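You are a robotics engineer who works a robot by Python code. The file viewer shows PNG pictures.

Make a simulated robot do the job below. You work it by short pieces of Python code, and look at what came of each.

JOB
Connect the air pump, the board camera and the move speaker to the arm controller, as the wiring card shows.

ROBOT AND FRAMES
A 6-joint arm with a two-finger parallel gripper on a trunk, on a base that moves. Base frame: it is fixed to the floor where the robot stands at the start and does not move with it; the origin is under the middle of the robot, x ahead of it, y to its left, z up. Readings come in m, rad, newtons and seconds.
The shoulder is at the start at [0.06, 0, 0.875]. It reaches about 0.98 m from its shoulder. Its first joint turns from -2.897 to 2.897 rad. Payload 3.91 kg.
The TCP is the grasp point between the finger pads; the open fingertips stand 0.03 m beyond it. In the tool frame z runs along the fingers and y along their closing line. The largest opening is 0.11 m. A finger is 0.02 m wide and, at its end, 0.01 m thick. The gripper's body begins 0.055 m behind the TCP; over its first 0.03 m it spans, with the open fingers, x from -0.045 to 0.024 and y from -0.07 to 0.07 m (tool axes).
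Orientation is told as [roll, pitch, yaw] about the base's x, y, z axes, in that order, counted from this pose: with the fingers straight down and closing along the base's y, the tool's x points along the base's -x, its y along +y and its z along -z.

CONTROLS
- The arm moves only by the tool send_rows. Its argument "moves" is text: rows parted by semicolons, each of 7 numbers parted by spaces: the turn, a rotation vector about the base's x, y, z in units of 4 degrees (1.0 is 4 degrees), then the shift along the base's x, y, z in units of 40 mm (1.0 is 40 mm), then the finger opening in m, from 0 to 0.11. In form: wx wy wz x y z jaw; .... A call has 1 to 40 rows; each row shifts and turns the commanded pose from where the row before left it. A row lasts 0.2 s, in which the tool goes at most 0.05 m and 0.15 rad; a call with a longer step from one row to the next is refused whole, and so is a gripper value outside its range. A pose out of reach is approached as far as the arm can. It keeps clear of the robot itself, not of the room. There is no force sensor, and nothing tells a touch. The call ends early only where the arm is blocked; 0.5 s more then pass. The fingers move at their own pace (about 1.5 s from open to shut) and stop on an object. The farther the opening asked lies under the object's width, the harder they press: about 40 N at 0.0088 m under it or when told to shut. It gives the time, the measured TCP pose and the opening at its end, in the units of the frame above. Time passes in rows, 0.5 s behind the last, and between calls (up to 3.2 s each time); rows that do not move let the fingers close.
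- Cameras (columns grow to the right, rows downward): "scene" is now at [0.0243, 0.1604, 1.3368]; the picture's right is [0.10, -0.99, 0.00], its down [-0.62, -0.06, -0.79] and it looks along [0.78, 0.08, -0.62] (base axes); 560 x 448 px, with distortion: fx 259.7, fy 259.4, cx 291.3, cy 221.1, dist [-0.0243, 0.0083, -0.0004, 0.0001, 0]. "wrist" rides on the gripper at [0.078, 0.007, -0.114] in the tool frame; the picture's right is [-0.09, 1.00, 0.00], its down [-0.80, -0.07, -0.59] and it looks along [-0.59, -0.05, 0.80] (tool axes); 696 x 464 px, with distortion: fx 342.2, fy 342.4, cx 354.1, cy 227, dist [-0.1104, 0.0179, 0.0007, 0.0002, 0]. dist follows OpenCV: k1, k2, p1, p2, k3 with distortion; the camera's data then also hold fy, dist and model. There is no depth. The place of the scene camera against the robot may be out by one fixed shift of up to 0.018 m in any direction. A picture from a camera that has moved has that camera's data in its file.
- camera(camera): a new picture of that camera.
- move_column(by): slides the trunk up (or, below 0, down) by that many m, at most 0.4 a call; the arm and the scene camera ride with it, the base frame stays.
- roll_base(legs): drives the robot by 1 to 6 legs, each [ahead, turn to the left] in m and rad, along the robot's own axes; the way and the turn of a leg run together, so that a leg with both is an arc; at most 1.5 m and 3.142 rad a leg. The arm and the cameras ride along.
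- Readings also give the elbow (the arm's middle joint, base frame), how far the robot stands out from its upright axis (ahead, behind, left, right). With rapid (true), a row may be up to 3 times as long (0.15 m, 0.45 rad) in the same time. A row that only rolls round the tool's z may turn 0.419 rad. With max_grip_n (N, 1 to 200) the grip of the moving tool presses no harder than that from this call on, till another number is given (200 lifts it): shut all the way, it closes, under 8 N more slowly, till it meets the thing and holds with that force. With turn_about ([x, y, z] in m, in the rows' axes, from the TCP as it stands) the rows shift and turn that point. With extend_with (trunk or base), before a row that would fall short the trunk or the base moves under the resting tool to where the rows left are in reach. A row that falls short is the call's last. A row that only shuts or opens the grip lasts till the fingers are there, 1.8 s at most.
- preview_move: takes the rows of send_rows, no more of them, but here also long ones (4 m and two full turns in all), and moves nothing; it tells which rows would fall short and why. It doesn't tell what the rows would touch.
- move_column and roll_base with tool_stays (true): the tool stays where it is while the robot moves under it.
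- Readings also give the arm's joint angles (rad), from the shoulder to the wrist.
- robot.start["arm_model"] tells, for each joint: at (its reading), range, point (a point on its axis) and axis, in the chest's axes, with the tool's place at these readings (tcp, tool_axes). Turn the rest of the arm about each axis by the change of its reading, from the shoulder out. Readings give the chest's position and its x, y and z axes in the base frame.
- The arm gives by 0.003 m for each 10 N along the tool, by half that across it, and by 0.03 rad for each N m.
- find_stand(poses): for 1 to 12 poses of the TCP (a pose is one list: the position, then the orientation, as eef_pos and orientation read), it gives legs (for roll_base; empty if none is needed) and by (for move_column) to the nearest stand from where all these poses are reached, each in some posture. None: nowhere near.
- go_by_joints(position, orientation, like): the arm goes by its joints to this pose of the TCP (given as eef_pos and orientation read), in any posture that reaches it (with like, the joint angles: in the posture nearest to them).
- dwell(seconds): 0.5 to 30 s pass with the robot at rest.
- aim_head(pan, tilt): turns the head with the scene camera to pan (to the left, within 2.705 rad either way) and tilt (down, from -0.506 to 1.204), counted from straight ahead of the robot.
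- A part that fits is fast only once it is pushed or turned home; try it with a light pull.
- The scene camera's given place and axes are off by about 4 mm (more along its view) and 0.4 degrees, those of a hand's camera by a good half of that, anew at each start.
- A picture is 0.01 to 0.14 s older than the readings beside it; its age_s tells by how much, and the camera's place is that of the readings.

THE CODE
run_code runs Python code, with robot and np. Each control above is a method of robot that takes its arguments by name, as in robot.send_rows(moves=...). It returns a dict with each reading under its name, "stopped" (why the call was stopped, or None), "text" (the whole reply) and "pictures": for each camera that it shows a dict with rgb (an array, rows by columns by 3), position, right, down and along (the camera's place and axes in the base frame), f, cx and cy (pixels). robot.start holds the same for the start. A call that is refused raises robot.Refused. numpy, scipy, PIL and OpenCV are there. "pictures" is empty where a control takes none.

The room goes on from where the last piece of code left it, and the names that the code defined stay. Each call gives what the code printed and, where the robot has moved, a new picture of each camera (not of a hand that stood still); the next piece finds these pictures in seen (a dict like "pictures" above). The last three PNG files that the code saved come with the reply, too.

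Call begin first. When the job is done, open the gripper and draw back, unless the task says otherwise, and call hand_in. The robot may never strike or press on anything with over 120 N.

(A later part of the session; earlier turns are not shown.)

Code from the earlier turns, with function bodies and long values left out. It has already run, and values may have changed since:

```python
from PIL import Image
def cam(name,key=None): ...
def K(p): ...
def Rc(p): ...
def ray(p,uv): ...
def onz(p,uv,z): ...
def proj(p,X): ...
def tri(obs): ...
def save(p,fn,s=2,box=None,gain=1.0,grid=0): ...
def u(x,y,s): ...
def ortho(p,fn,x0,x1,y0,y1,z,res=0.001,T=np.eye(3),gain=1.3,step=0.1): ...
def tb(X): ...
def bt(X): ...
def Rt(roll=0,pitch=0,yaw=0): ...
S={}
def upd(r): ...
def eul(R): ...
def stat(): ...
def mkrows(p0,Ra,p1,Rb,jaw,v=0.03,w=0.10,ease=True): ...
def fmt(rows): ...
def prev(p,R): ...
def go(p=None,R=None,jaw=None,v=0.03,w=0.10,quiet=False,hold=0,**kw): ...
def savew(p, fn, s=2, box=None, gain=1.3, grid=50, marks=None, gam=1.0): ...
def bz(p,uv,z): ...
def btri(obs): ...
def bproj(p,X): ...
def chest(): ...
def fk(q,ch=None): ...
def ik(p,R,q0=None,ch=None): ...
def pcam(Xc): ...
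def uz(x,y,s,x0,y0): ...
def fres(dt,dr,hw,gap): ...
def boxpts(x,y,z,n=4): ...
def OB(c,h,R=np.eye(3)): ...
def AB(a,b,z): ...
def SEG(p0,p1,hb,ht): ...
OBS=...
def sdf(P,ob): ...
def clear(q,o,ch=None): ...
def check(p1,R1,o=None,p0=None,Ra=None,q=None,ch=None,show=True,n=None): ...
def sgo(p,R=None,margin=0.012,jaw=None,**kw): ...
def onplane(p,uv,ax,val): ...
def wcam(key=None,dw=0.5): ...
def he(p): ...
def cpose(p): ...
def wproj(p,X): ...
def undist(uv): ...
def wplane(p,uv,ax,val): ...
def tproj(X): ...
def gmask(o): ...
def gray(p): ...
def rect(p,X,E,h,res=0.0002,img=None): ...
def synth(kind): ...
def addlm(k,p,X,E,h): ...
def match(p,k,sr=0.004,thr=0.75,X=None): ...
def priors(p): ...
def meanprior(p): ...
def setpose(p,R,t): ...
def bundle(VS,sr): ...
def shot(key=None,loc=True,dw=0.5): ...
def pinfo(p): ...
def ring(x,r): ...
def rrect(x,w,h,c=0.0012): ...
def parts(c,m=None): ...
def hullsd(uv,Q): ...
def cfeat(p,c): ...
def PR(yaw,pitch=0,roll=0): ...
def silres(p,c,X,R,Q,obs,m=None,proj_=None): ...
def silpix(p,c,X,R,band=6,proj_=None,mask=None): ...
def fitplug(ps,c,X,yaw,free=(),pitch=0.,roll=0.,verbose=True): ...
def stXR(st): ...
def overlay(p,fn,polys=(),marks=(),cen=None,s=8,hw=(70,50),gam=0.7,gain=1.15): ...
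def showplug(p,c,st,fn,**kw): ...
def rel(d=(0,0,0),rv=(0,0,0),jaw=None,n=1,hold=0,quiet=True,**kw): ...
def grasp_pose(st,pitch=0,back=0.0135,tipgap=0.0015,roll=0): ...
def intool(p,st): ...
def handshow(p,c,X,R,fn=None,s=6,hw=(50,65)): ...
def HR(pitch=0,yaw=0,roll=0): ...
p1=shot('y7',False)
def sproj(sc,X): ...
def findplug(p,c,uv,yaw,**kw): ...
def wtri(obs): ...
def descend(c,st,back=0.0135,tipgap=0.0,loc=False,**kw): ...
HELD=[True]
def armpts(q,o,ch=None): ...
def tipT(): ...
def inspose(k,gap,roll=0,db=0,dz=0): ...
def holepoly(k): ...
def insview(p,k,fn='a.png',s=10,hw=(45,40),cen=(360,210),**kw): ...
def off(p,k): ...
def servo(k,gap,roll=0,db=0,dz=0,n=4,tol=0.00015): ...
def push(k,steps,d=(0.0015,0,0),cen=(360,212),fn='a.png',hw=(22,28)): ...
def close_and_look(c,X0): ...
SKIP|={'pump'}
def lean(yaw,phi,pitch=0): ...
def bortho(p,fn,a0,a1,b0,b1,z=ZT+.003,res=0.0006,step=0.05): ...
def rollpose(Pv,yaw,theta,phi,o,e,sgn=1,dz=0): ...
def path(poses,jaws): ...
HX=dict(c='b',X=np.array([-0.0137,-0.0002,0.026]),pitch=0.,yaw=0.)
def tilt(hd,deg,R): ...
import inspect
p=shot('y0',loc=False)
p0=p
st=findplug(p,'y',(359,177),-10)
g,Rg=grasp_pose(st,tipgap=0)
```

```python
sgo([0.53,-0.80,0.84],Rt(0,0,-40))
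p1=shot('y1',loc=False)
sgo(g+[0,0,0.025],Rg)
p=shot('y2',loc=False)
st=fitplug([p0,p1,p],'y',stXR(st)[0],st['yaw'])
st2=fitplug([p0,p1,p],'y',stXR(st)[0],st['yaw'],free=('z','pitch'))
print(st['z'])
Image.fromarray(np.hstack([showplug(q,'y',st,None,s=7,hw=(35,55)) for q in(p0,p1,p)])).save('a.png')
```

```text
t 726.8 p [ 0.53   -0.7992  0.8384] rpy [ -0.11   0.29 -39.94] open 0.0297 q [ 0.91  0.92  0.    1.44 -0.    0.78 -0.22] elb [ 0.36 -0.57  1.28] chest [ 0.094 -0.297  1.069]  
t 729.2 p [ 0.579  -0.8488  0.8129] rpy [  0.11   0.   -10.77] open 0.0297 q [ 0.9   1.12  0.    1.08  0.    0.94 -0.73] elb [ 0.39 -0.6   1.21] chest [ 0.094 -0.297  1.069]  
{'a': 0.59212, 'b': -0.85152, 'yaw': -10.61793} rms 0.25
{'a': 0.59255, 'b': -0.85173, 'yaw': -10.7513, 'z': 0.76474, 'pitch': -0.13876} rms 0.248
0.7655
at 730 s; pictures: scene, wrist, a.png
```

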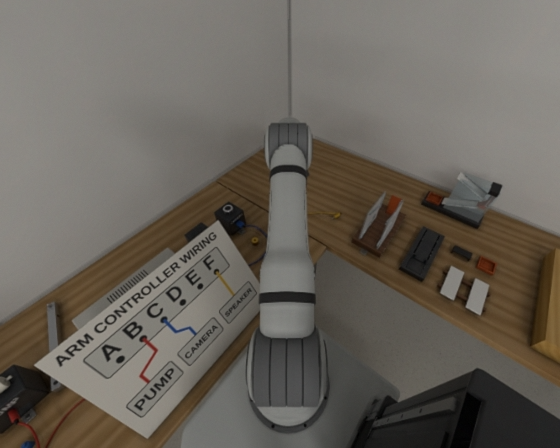

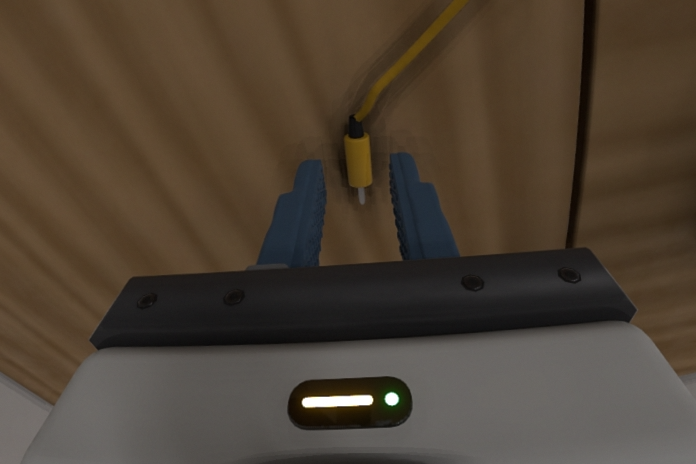

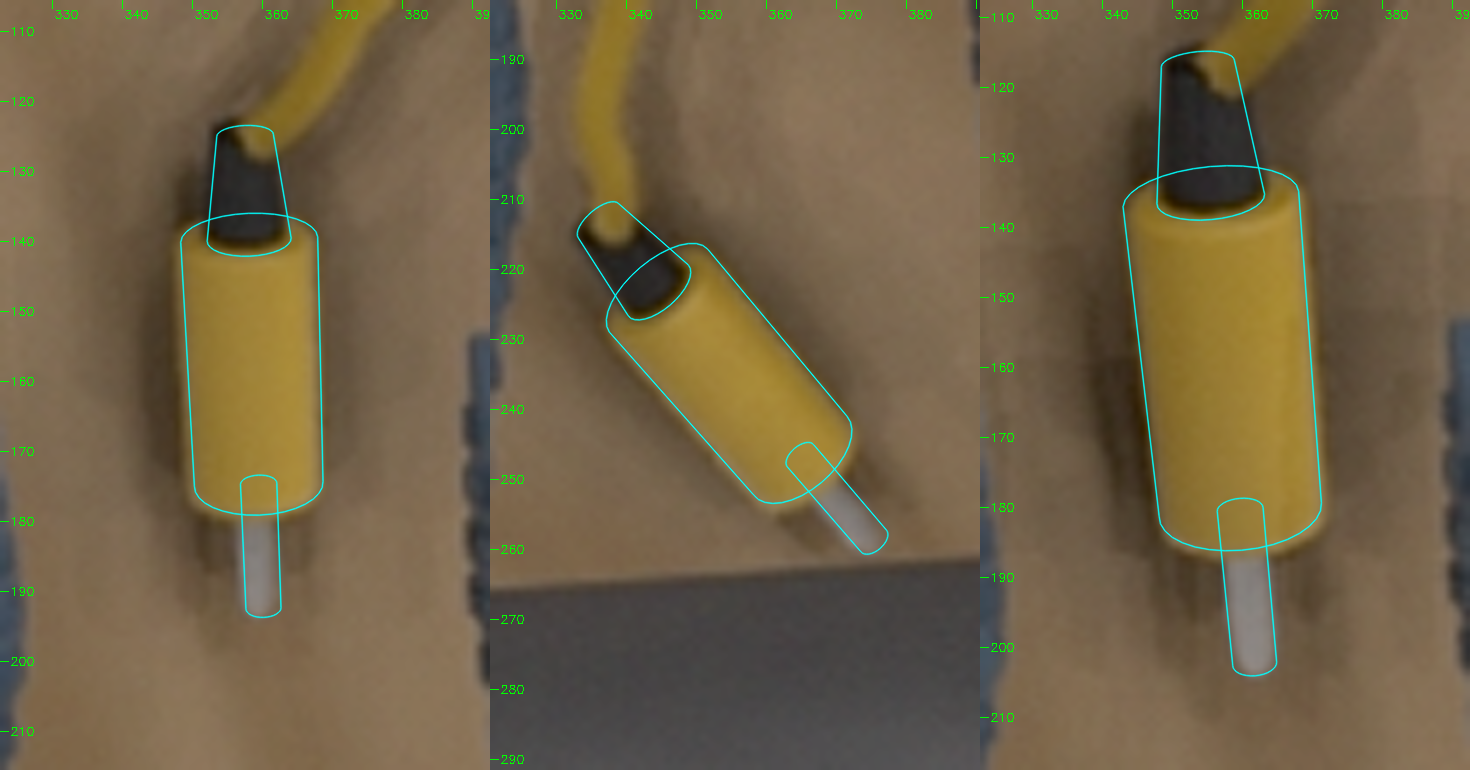

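```python
p,st,X0,Rr=descend('y',st)
stat()
handshow(p,'y',X0,Rr,fn='a.png');
```

```text
{'a': 0.59182, 'b': -0.85255, 'yaw': -11.08711} rms 0.362
pose [ 0.5784 -0.8497  0.79  ] [  0.13  -0.06 -10.93] nl 0 open 0.0296
{'a': 0.59118, 'b': -0.85085, 'yaw': -9.38965} rms 0.371
in tool [-0.0127  0.0012  0.0245] target [ 0.5786 -0.85    0.7895]
t 732.3 p [ 0.5784 -0.8497  0.79  ] rpy [  0.13  -0.06 -10.93] open 0.0296 q [ 0.9   1.16  0.    1.07  0.    0.91 -0.73] elb [ 0.39 -0.6   1.19] chest [ 0.094 -0.297  1.069]
at 732 s; pictures: scene, wrist, a.png
```

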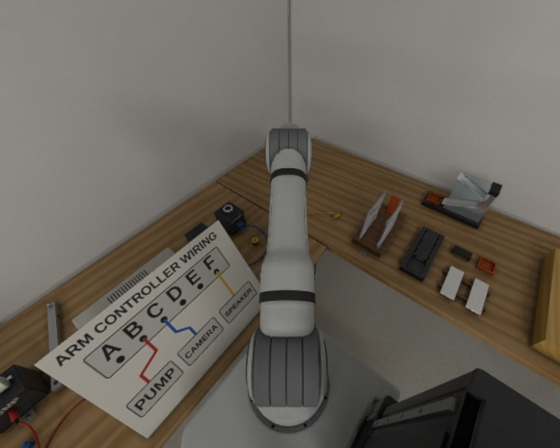

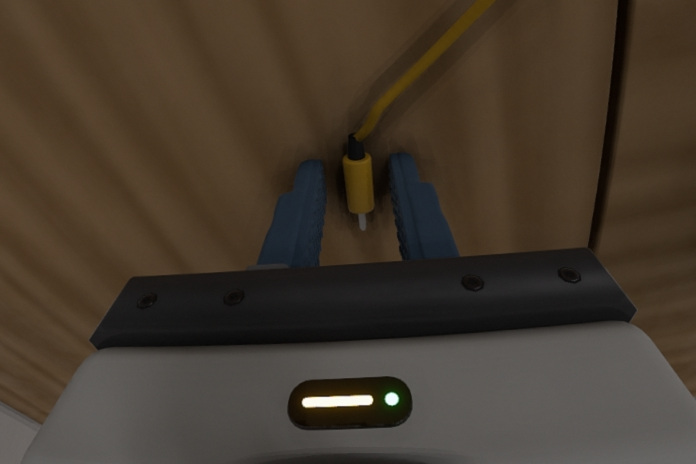

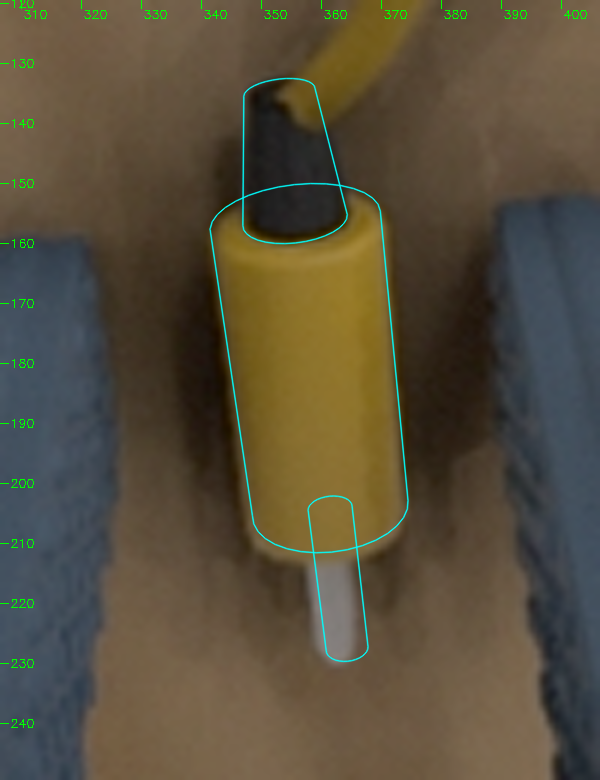

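```python
X0=np.array([-0.0135,-0.0003,0.025])
G0,G1,G2=close_and_look('y',X0)
```

```text
pose [ 0.5784 -0.8501  0.7902] [  0.05  -0.1  -10.93] nl 0 open 0.011
pose [ 0.5782 -0.8507  0.8215] [  0.08  -0.06 -10.89] nl 0 open 0.011
at 736 s; pictures: scene, wrist, a.png
```

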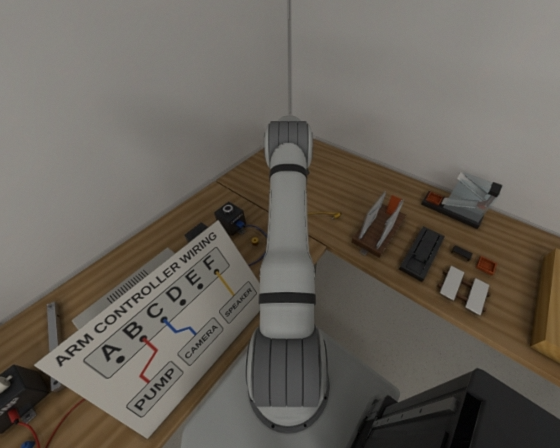

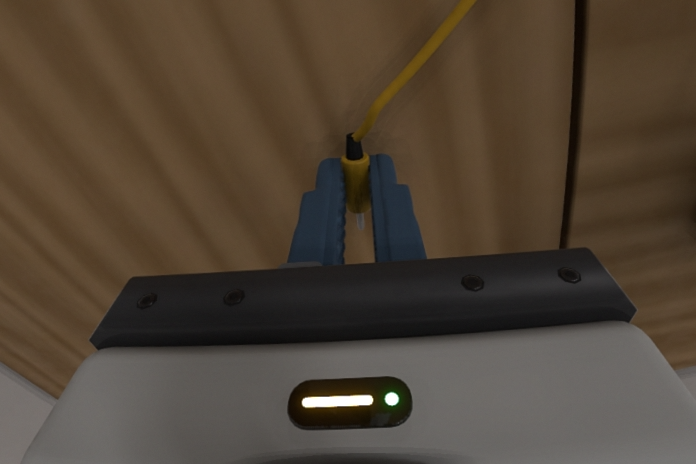

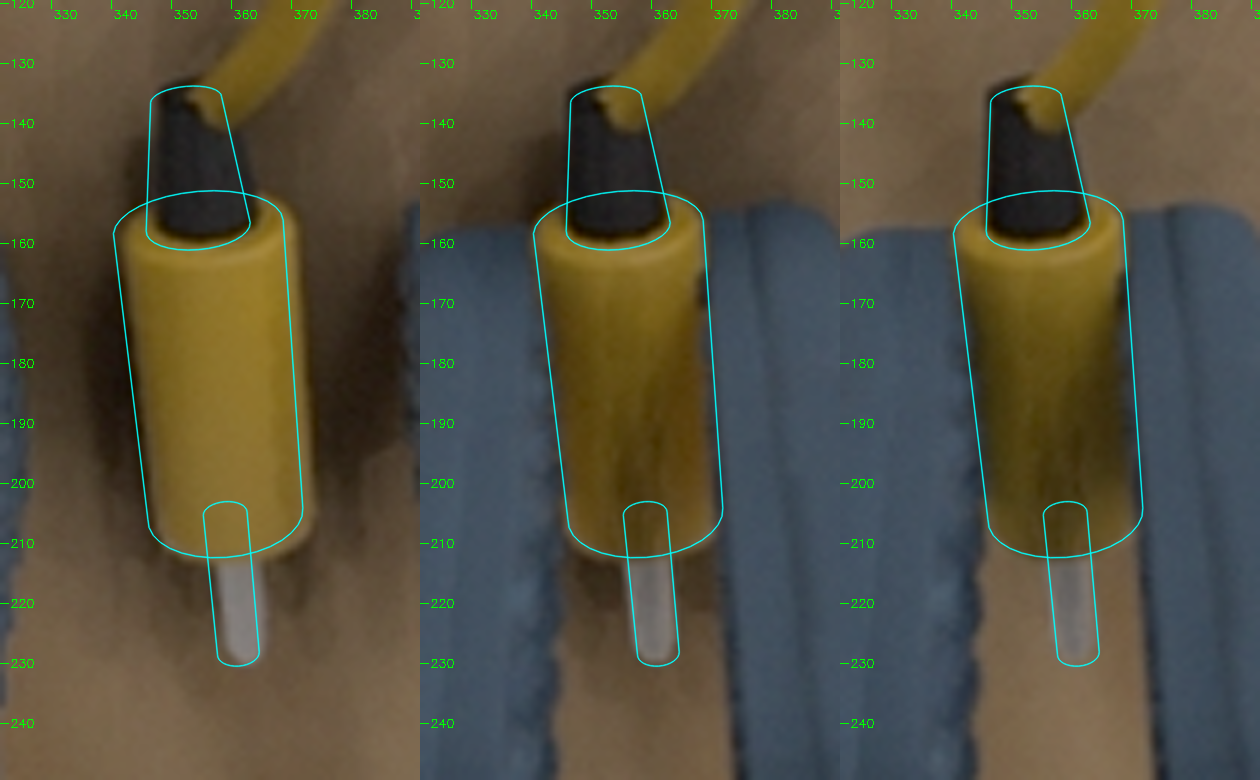

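```python
HX.update(c='y',X=np.array([-0.0134,-0.0002,0.025]),pitch=0.,yaw=0.)
REF=G2
sgo([0.52,-0.82,0.95],Rt(0,0,-10),v=0.02)
r=upd(robot.move_column(by=0.10,tool_stays=True));stat()
sgo([0.44,-0.82,1.10],Rt(0,0,-10),v=0.02)
s1=cam('scene');save(s1['rgb'] if 0 else s1,'b.png') if 0 else None
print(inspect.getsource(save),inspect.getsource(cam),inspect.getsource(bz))
check([0.41,-0.82,1.28],Rt(0,0,-10));check([0.41,-0.82,1.30],Rt(0,-30,-10));
```

```text
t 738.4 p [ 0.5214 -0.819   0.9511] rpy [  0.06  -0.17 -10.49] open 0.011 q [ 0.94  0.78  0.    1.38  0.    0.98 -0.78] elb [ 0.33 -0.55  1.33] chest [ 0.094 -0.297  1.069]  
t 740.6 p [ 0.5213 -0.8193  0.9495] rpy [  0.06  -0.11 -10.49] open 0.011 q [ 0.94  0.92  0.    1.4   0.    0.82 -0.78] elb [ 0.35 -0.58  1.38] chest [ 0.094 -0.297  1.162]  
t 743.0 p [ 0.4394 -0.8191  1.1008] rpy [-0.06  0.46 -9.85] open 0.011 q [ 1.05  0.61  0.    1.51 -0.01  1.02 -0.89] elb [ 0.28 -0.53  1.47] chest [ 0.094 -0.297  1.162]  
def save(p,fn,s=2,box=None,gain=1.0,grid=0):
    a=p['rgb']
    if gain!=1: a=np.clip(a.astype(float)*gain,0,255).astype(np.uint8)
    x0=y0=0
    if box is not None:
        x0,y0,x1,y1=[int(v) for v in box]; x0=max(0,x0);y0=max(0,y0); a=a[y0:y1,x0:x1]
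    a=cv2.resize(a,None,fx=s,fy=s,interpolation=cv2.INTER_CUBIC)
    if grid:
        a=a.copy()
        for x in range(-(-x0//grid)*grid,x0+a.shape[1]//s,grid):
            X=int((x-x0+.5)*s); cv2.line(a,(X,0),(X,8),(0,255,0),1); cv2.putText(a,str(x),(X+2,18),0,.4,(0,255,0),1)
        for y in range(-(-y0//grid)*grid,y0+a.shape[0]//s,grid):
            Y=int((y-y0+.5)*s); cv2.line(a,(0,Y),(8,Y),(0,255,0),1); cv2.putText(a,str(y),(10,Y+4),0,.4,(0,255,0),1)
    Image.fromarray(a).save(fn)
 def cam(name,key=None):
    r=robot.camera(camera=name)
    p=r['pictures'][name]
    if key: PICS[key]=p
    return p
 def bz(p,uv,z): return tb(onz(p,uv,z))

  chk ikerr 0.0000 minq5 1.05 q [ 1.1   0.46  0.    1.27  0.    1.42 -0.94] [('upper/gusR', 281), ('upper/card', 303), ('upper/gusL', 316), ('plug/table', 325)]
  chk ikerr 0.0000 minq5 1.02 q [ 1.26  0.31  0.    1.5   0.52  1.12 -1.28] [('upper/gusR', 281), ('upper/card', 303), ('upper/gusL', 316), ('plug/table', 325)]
at 743 s; pictures: scene, wrist
```

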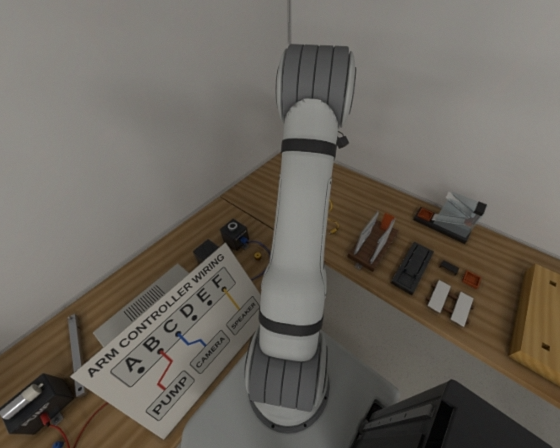

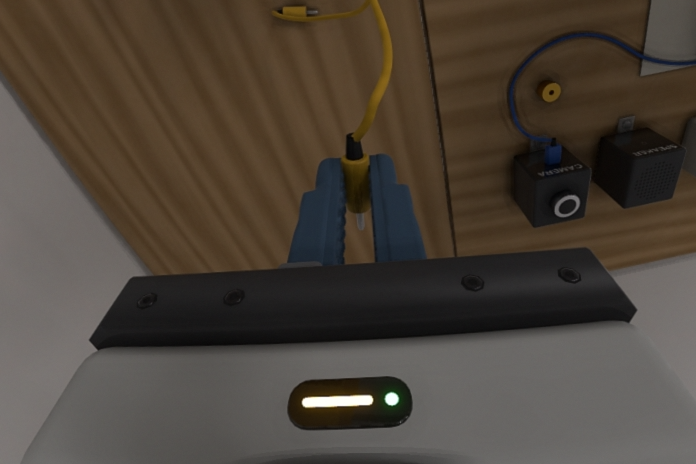

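```python
sgo([0.42,-0.84,1.20],Rt(0,0,-10),v=0.01)
pa=shot('h1',loc=False);savew(pa,'b.png',s=1)
sgo([0.43,-0.82,1.29],Rt(0,10,-10),v=0.006)
upd(robot.dwell(seconds=4))
p=shot('h2',loc=False)
sc=cam('scene');save(sc,'a.png',s=4,box=(240,40,400,280),grid=20)
```

```text
t 745.9 p [ 0.4212 -0.8406  1.1992] rpy [ -0.11   0.06 -10.03] open 0.011 q [ 1.1   0.55  0.    1.34 -0.    1.25 -0.94] elb [ 0.26 -0.51  1.49] chest [ 0.094 -0.297  1.162]  
t 751.3 p [ 0.4302 -0.8202  1.2902] rpy [ -0.11   9.68 -10.08] open 0.011 q [ 1.03  0.55  0.    1.1  -0.13  1.6  -0.86] elb [ 0.28 -0.51  1.49] chest [ 0.094 -0.297  1.162]
at 756 s; pictures: scene, wrist, b.png, a.png
```

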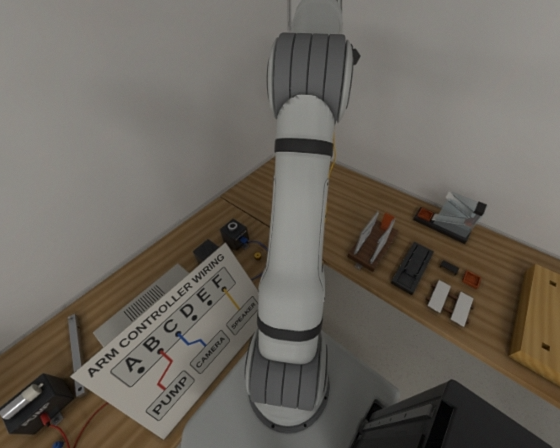

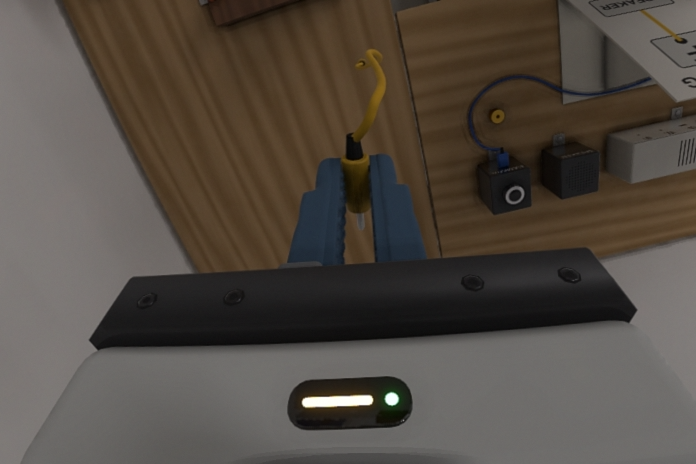

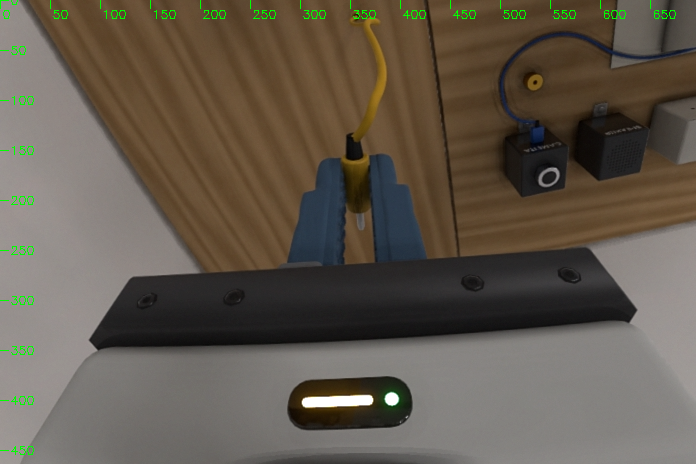

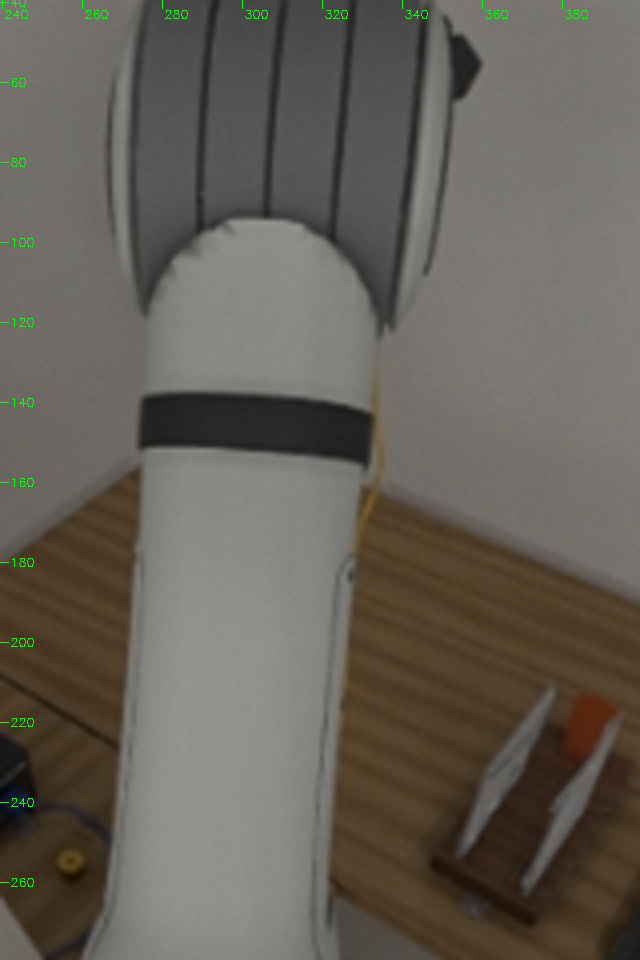

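```python
savew(p,'a.png',s=8,box=(335,35,405,115))
print(wplane(p,(358,66),2,0.80),S['p'])
sgo([0.40,-0.69,1.29],Rt(0,10,0),v=0.005)
upd(robot.dwell(seconds=4))
p=shot('h3',loc=False)
savew(p,'b.png',s=8,box=(335,35,405,115))
```

```text
[ 0.3892 -0.811   0.8   ] [ 0.43   -0.8202  1.2895]
t 762.1 p [ 0.4    -0.6888  1.2889] rpy [-0.11  9.8   0.23] open 0.011 q [ 0.93  0.2   0.    1.63 -0.14  1.41 -0.92] elb [ 0.22 -0.39  1.55] chest [ 0.094 -0.297  1.162]
at 767 s; pictures: scene, wrist, a.png, b.png
```

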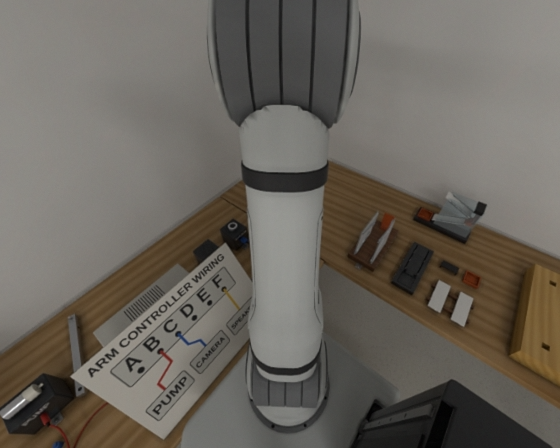

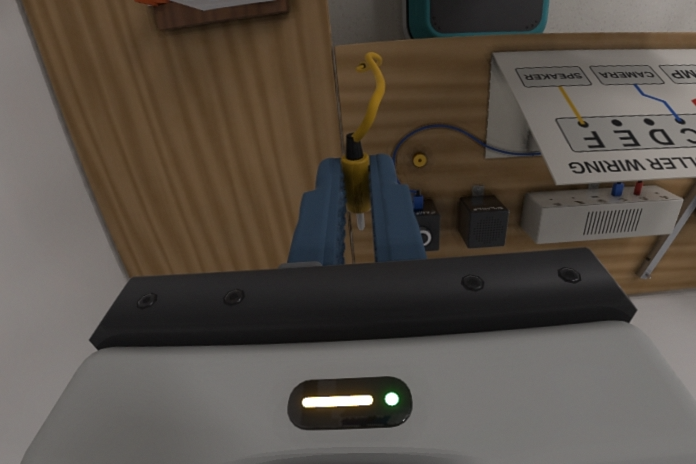

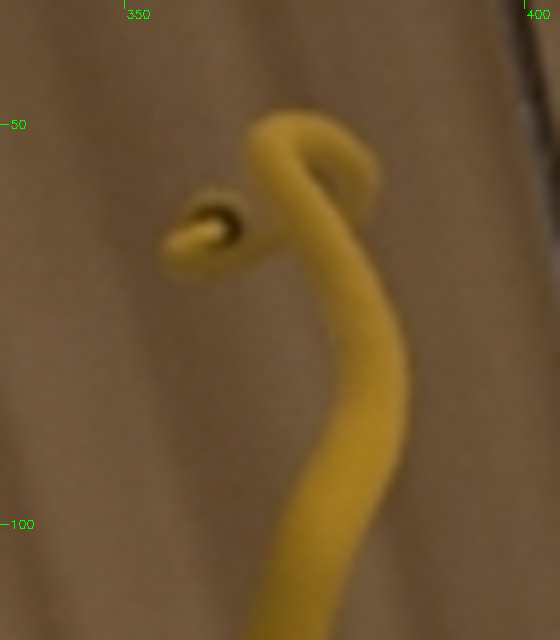

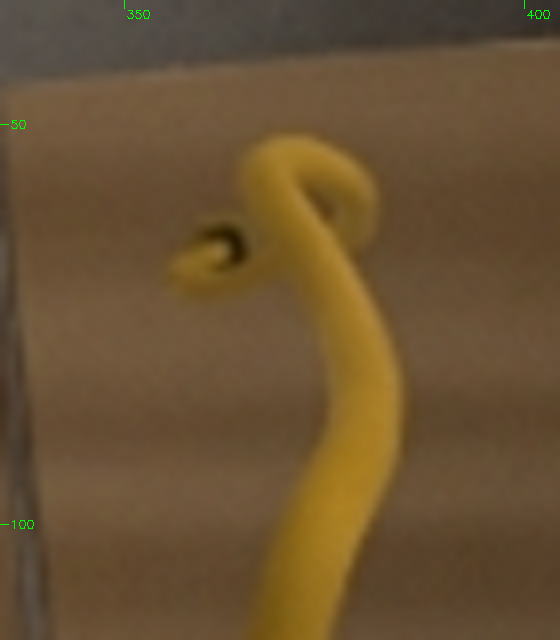

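```python
sgo([0.402,-0.686,1.26],Rt(0,10,0),v=0.005)
sgo([0.42,-0.66,1.24],Rt(0,10,0),v=0.005)
sgo([0.455,-0.60,1.19],Rt(0,14,0),v=0.008)
pb=shot('l1',loc=False);savew(pb,'b.png',s=1)
sgo([0.505,-0.52,1.11],Rt(0,20,0),v=0.01)
p=shot('l2',loc=False)
```

```text
t 768.5 p [ 0.4021 -0.6862  1.2605] rpy [-0.06 10.37 -0.23] open 0.011 q [ 0.92  0.21  0.    1.69 -0.15  1.35 -0.89] elb [ 0.23 -0.39  1.55] chest [ 0.094 -0.297  1.162]  
t 770.9 p [ 0.4206 -0.6608  1.24  ] rpy [ 0.23 10.08  0.4 ] open 0.011 q [ 0.86  0.2   0.    1.76 -0.14  1.3  -0.84] elb [ 0.23 -0.39  1.55] chest [ 0.094 -0.297  1.162]  
t 774.1 p [ 0.454  -0.5989  1.1904] rpy [-0.11 13.75 -0.29] open 0.011 q [ 0.7   0.22  0.    1.88 -0.17  1.22 -0.64] elb [ 0.24 -0.38  1.55] chest [ 0.094 -0.297  1.162]  
t 779.2 p [ 0.5069 -0.5212  1.1102] rpy [-0.29 20.34 -0.29] open 0.011 q [ 0.47  0.37  0.    1.94 -0.18  1.15 -0.38] elb [ 0.31 -0.38  1.52] chest [ 0.094 -0.297  1.162]
at 780 s; pictures: scene, wrist, b.png
```

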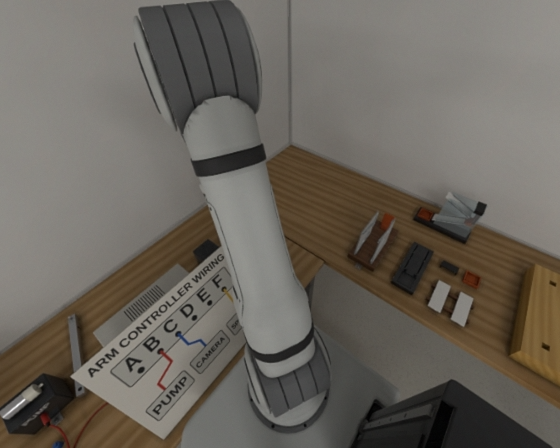

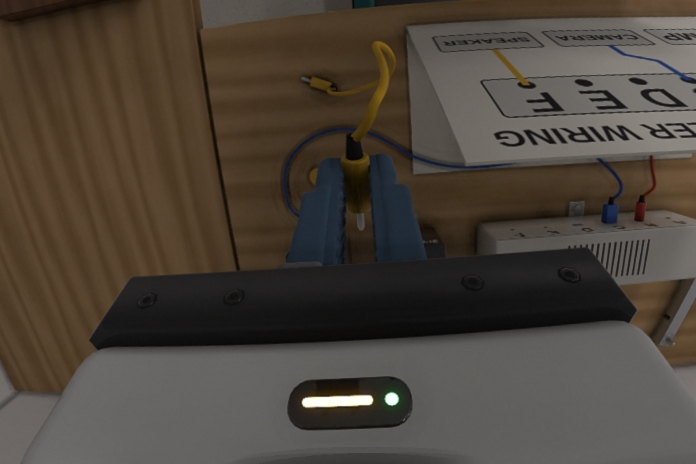

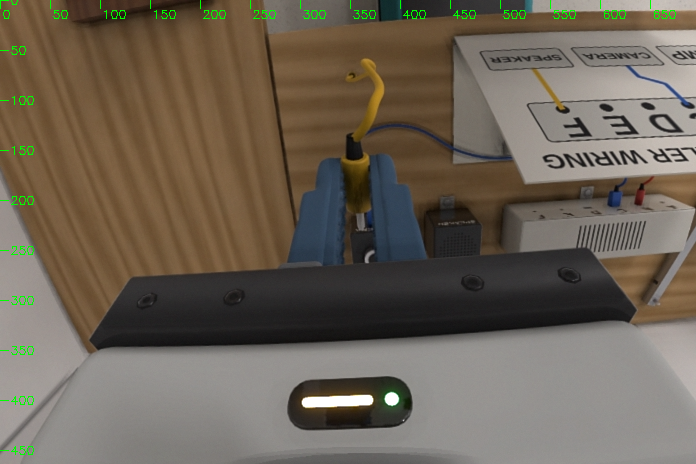

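```python
print(wplane(p,(303,78),2,0.765),wplane(p,(331,89),2,0.765))
print(wplane(pb,(351,76),2,0.78),pb['gt'])
sgo([0.46,-0.58,1.17],Rt(0,14,0),v=0.008)
sgo([0.45,-0.59,1.25],Rt(0,10,0),v=0.008)
sgo([0.405,-0.70,1.25],Rt(0,10,0),v=0.005)
upd(robot.dwell(seconds=3))
ims=[]
for z in (1.22,1.20,1.18):
    sgo([0.405,-0.70,z],Rt(0,10,0),v=0.005,quiet=True)
    p=shot(None,False);ims.append(savew(p,None,s=5,box=(325,35,405,115)))
Image.fromarray(np.hstack(ims)).save('a.png')
```

```text
[ 0.4036 -0.5926  0.765 ] [ 0.4212 -0.5569  0.765 ]
[ 0.3948 -0.6087  0.78  ] [ 0.4544 -0.5992  1.1911]
t 782.9 p [ 0.4578 -0.5805  1.1705] rpy [-0.11 14.21  0.29] open 0.011 q [ 0.66  0.22  0.    1.94 -0.17  1.17 -0.6 ] elb [ 0.25 -0.38  1.54] chest [ 0.094 -0.297  1.162]  
t 785.8 p [ 0.4497 -0.5881  1.249 ] rpy [ 0.29  9.91 -0.  ] open 0.011 q [ 0.71  0.12  0.    1.84 -0.11  1.32 -0.68] elb [ 0.22 -0.35  1.56] chest [ 0.094 -0.297  1.162]  
t 791.8 p [ 0.405  -0.7016  1.249 ] rpy [-0.11  9.68 -0.06] open 0.011 q [ 0.94  0.24  0.    1.68 -0.14  1.32 -0.91] elb [ 0.23 -0.41  1.54] chest [ 0.094 -0.297  1.162]
at 802 s; pictures: scene, wrist, a.png
```

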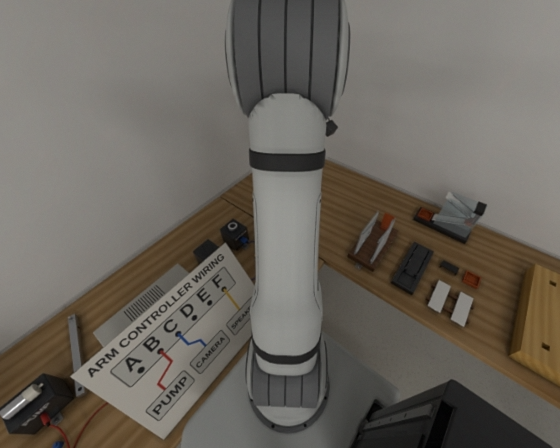

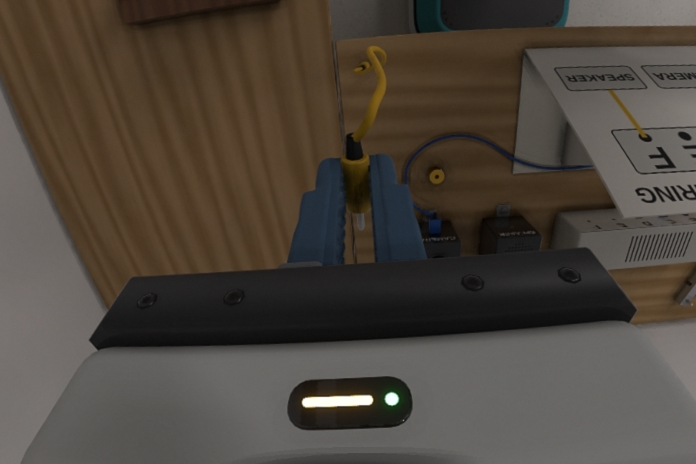

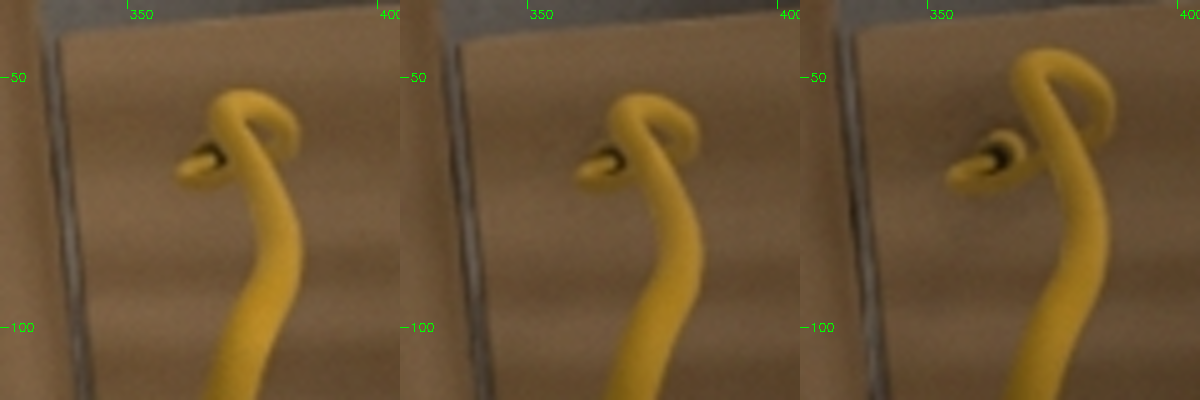

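```python
sgo([0.43,-0.655,1.155],Rt(0,12,0),v=0.006)
sgo([0.475,-0.585,1.10],Rt(0,16,0),v=0.008)
pb=shot('l1',loc=False);savew(pb,'b.png',s=1)
sgo([0.54,-0.51,1.03],Rt(0,22,0),v=0.01)
sgo([0.59,-0.44,0.96],Rt(0,25,0),v=0.01)
p=shot('l2')
```

```text
t 804.7 p [ 0.4297 -0.6549  1.1561] rpy [ 0.11 12.2  -0.17] open 0.011 q [ 0.83  0.3   0.    1.87 -0.18  1.12 -0.75] elb [ 0.26 -0.41  1.54] chest [ 0.094 -0.297  1.162]  
t 808.1 p [ 0.476  -0.5853  1.0992] rpy [-0.34 15.81 -0.  ] open 0.011 q [ 0.64  0.37  0.    1.96 -0.2   1.04 -0.53] elb [ 0.3  -0.41  1.52] chest [ 0.094 -0.297  1.162]  
t 812.0 p [ 0.54   -0.5101  1.0278] rpy [ 0.29 22.    0.06] open 0.011 q [ 0.42  0.56  0.    1.89 -0.18  1.05 -0.32] elb [ 0.38 -0.4   1.48] chest [ 0.094 -0.297  1.162]  
t 815.0 p [ 0.5914 -0.4409  0.9618] rpy [-0.11 25.1   0.17] open 0.011 q [ 0.25  0.75  0.    1.78 -0.13  1.03 -0.18] elb [ 0.44 -0.38  1.43] chest [ 0.094 -0.297  1.162]
at 816 s; pictures: scene, wrist, b.png
```

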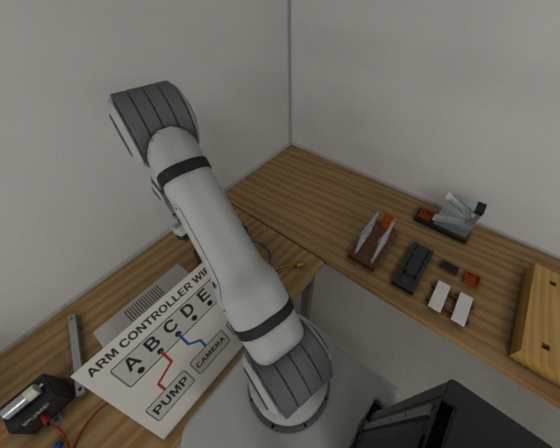

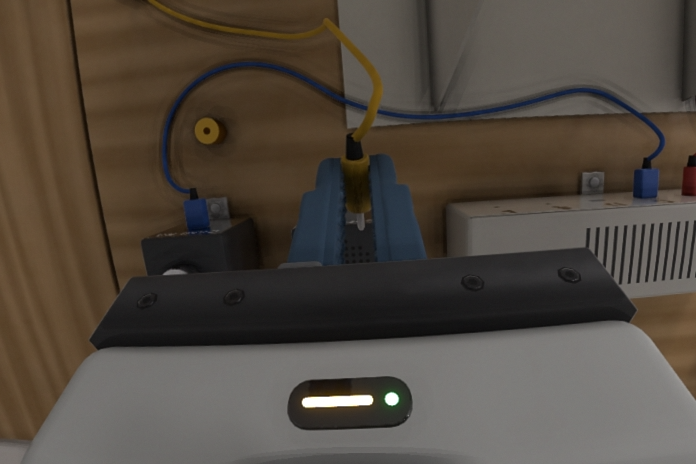

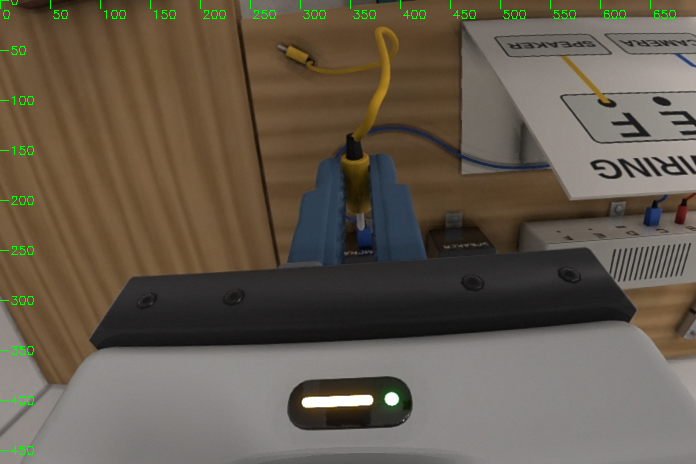

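```python
r=upd(robot.move_column(by=-0.10,tool_stays=True));stat()
sgo([0.60,-0.38,0.92],Rt(0,24,0),v=0.01)
sgo([0.598,-0.335,0.895],Rt(0,22,0),v=0.01)
pb=shot('f0');savew(pb,'b.png',s=1)
sgo([0.588,-0.328,0.845],Rt(0,10,0),v=0.01,margin=0.004)
g,Rg=inspose('F',0.005);print(g)
check(g,Rg);
```

```text
t 821.4 p [ 0.592  -0.441   0.9618] rpy [-0.17 24.92  0.23] open 0.011 q [ 0.25  0.59  0.    1.76 -0.12  1.22 -0.2 ] elb [ 0.4  -0.37  1.38] chest [ 0.094 -0.296  1.066]  
t 823.7 p [ 0.5987 -0.3801  0.9205] rpy [ 0.46 24.29 -0.11] open 0.011 q [ 0.14  0.64  0.    1.8  -0.06  1.12 -0.11] elb [ 0.42 -0.34  1.37] chest [ 0.094 -0.296  1.066]  
t 825.8 p [ 0.5974 -0.3338  0.8957] rpy [-0.11 22.06  0.23] open 0.011 q [ 0.05  0.65  0.    1.85 -0.04  1.02 -0.05] elb [ 0.43 -0.32  1.36] chest [ 0.094 -0.296  1.066]  
t 828.0 p [ 0.5874 -0.3274  0.8438] rpy [0.   9.74 0.11] open 0.011 q [ 0.05  0.65  0.    2.03 -0.02  0.63 -0.05] elb [ 0.43 -0.32  1.36] chest [ 0.094 -0.296  1.066]  
[ 0.5882 -0.3276  0.8295]
  chk ikerr 0.0000 minq5 0.37 q [ 0.06  0.63  0.    2.14 -0.    0.37 -0.07] [('cam/card', 4), ('plug/ctl', 5), ('finger/ctl', 20), ('cam/gusR', 25)]
at 828 s; pictures: scene, wrist, b.png
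```

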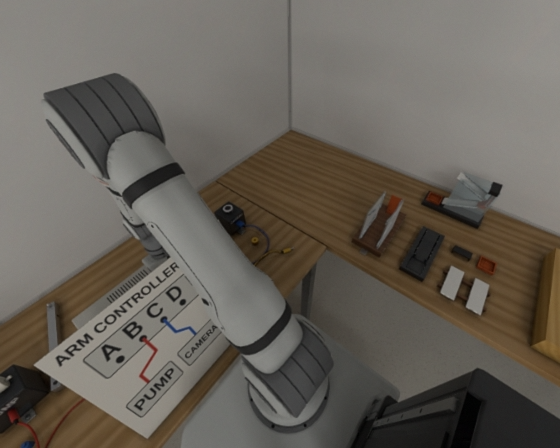

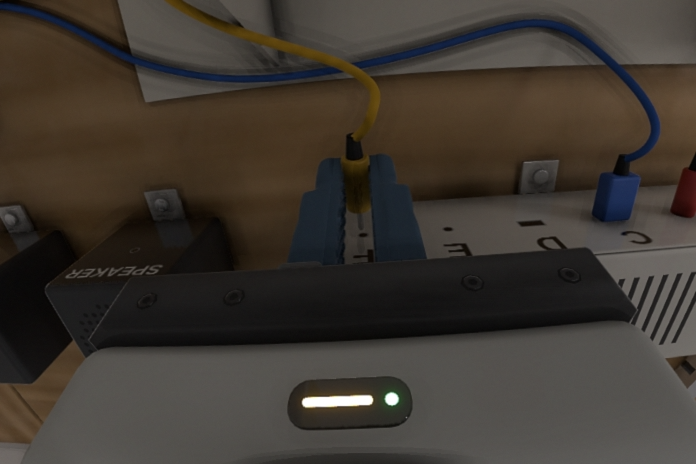

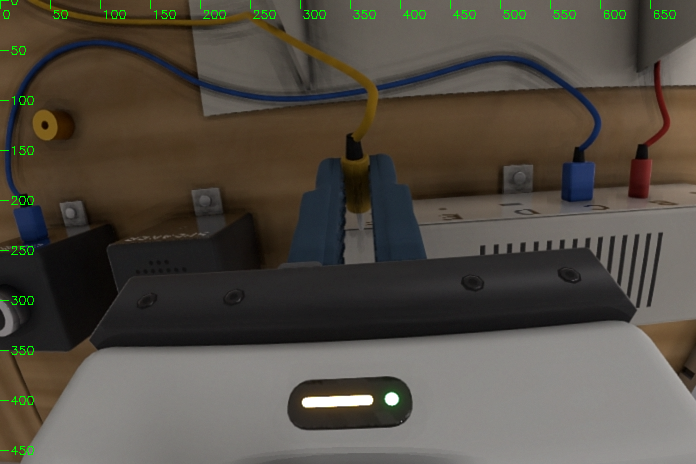

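```python
g,Rg=inspose('F',0.003)
go(g,Rg,v=0.006,w=0.04)
p=shot('f1'); print(p.get('ob'))
insview(p,'F',s=12,hw=(35,30),cen=(360,220))
```

```text
t 833.4 p [ 0.5913 -0.3278  0.8291] rpy [-0.17 -0.11 -0.29] open 0.011 q [ 0.05  0.64  0.    2.13 -0.01  0.36 -0.05] elb [ 0.42 -0.32  1.37] chest [ 0.094 -0.296  1.066]  
[('D', [0.1, -0.0]), ('E', [0.1, -0.1]), ('spk', [-0.1, 0.1]), ('tS1', [-0.1, -0.2]), ('footR', [-0.1, 0.1]), ('tab1ctl', [-0.2, 0.1]), ('tab1spk', [0.7, 0.1]), ('tab2spk', [-0.1, 0.1])]
tip-hole mm [-1.66 -1.38  0.21] plug rpy [-0.27 -0.16 -0.29] nl 8 open 0.011
at 835 s; pictures: scene, wrist, a.png
```

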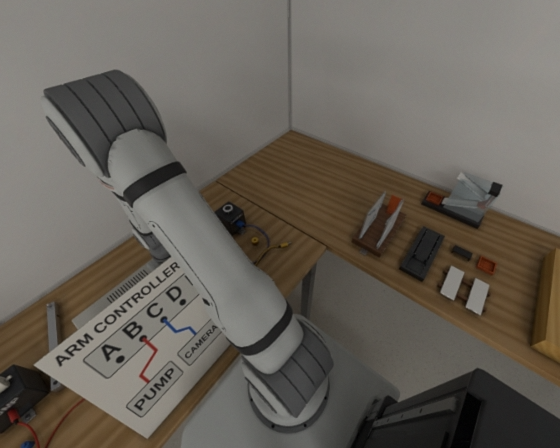

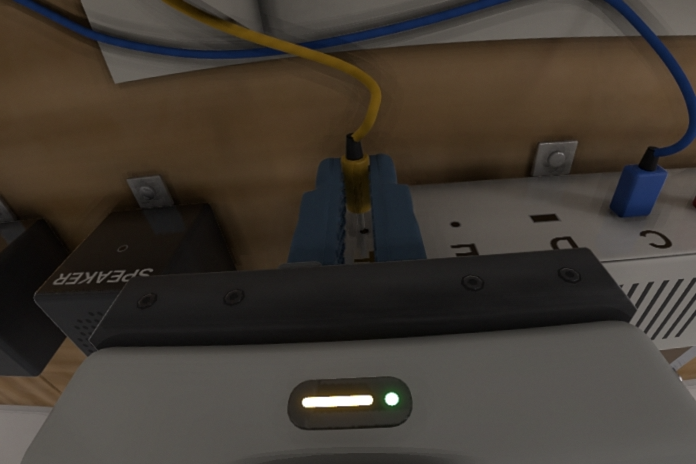

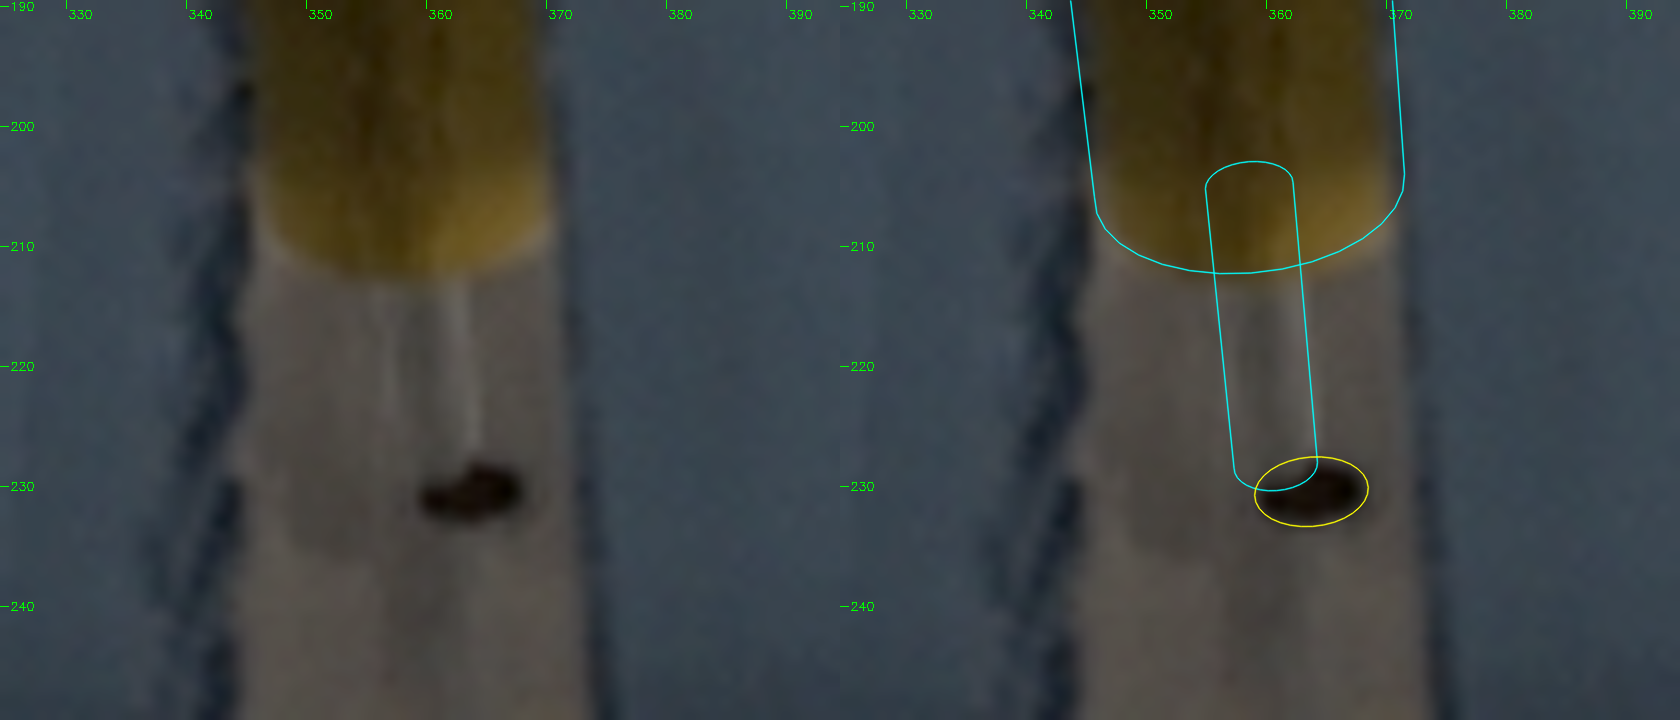

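```python
HX['X']=np.array([-0.0134,-0.0001,0.025])
p=servo('F',0.0016,n=3,tol=0.0003)
insview(p,'F',s=12,hw=(35,30),cen=(360,220))
```

```text
servo [-2.35  0.06  0.17] 8
tip-hole mm [-2.35  0.06  0.17] plug rpy [0.18 0.13 0.24] nl 8 open 0.011
at 837 s; pictures: scene, wrist, a.png
```

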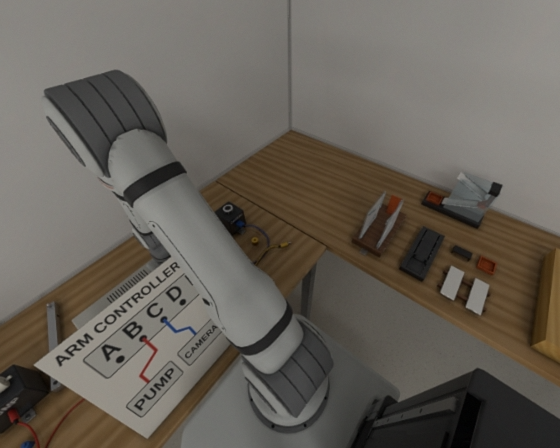

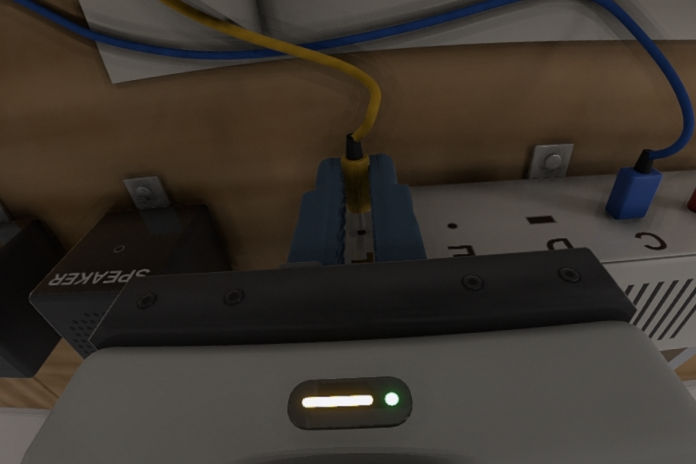

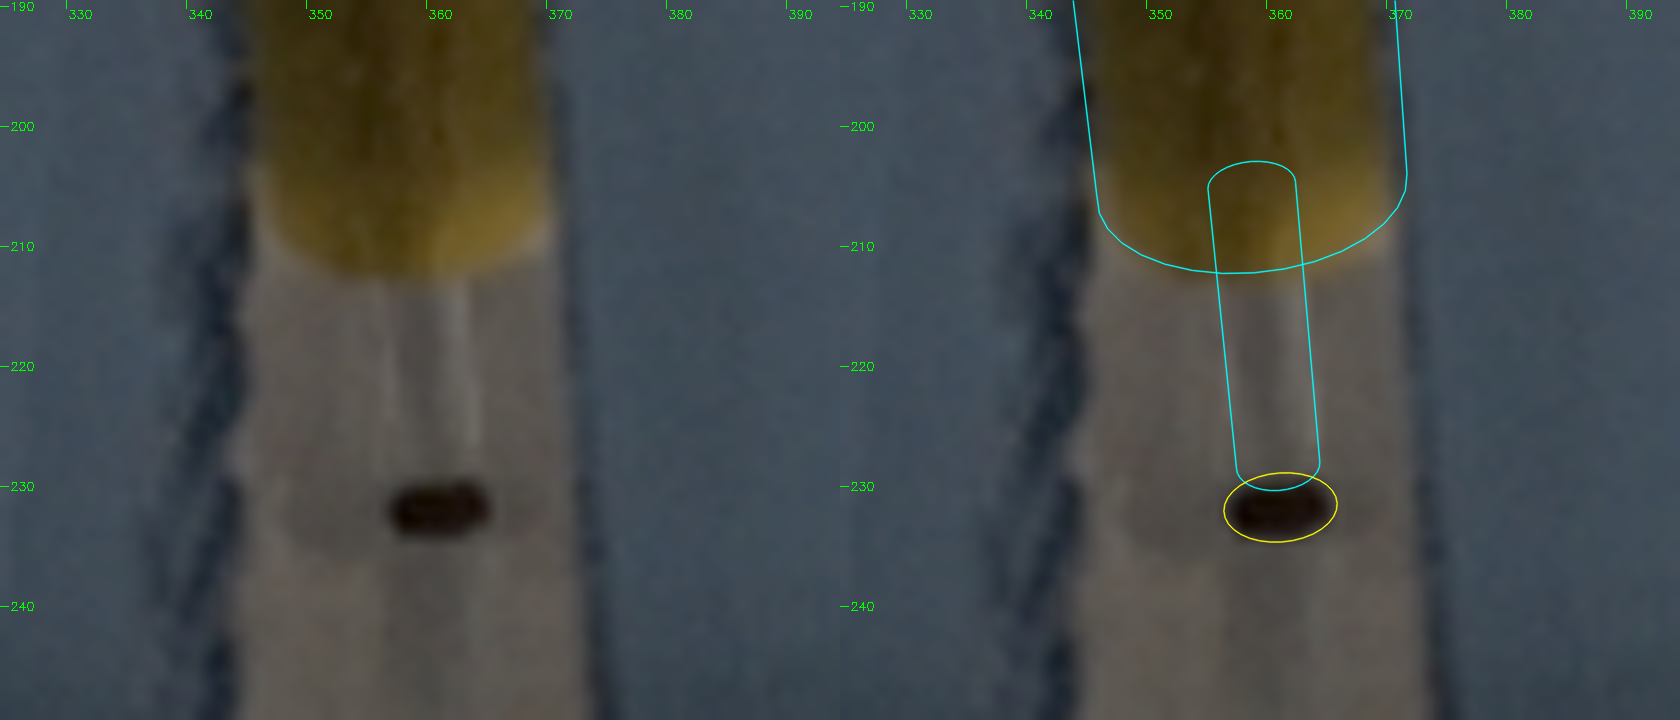

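```python
SKIP.add('F')
p=push('F',4,d=(0.0015,0,0),cen=(360,215))
```

```text
tip-hole mm [-0.62 -0.09  0.62] plug rpy [0.16 0.12 0.23] nl 8 open 0.011
tip-hole mm [0.67 0.81 0.62] plug rpy [0.16 0.1  0.23] nl 9 open 0.011
tip-hole mm [1.09 0.39 0.93] plug rpy [0.11 0.29 0.22] nl 9 open 0.011
tip-hole mm [ 3.51  0.12 -0.15] plug rpy [0.06 0.39 0.17] nl 10 open 0.011
at 842 s; pictures: scene, wrist, a.png
```

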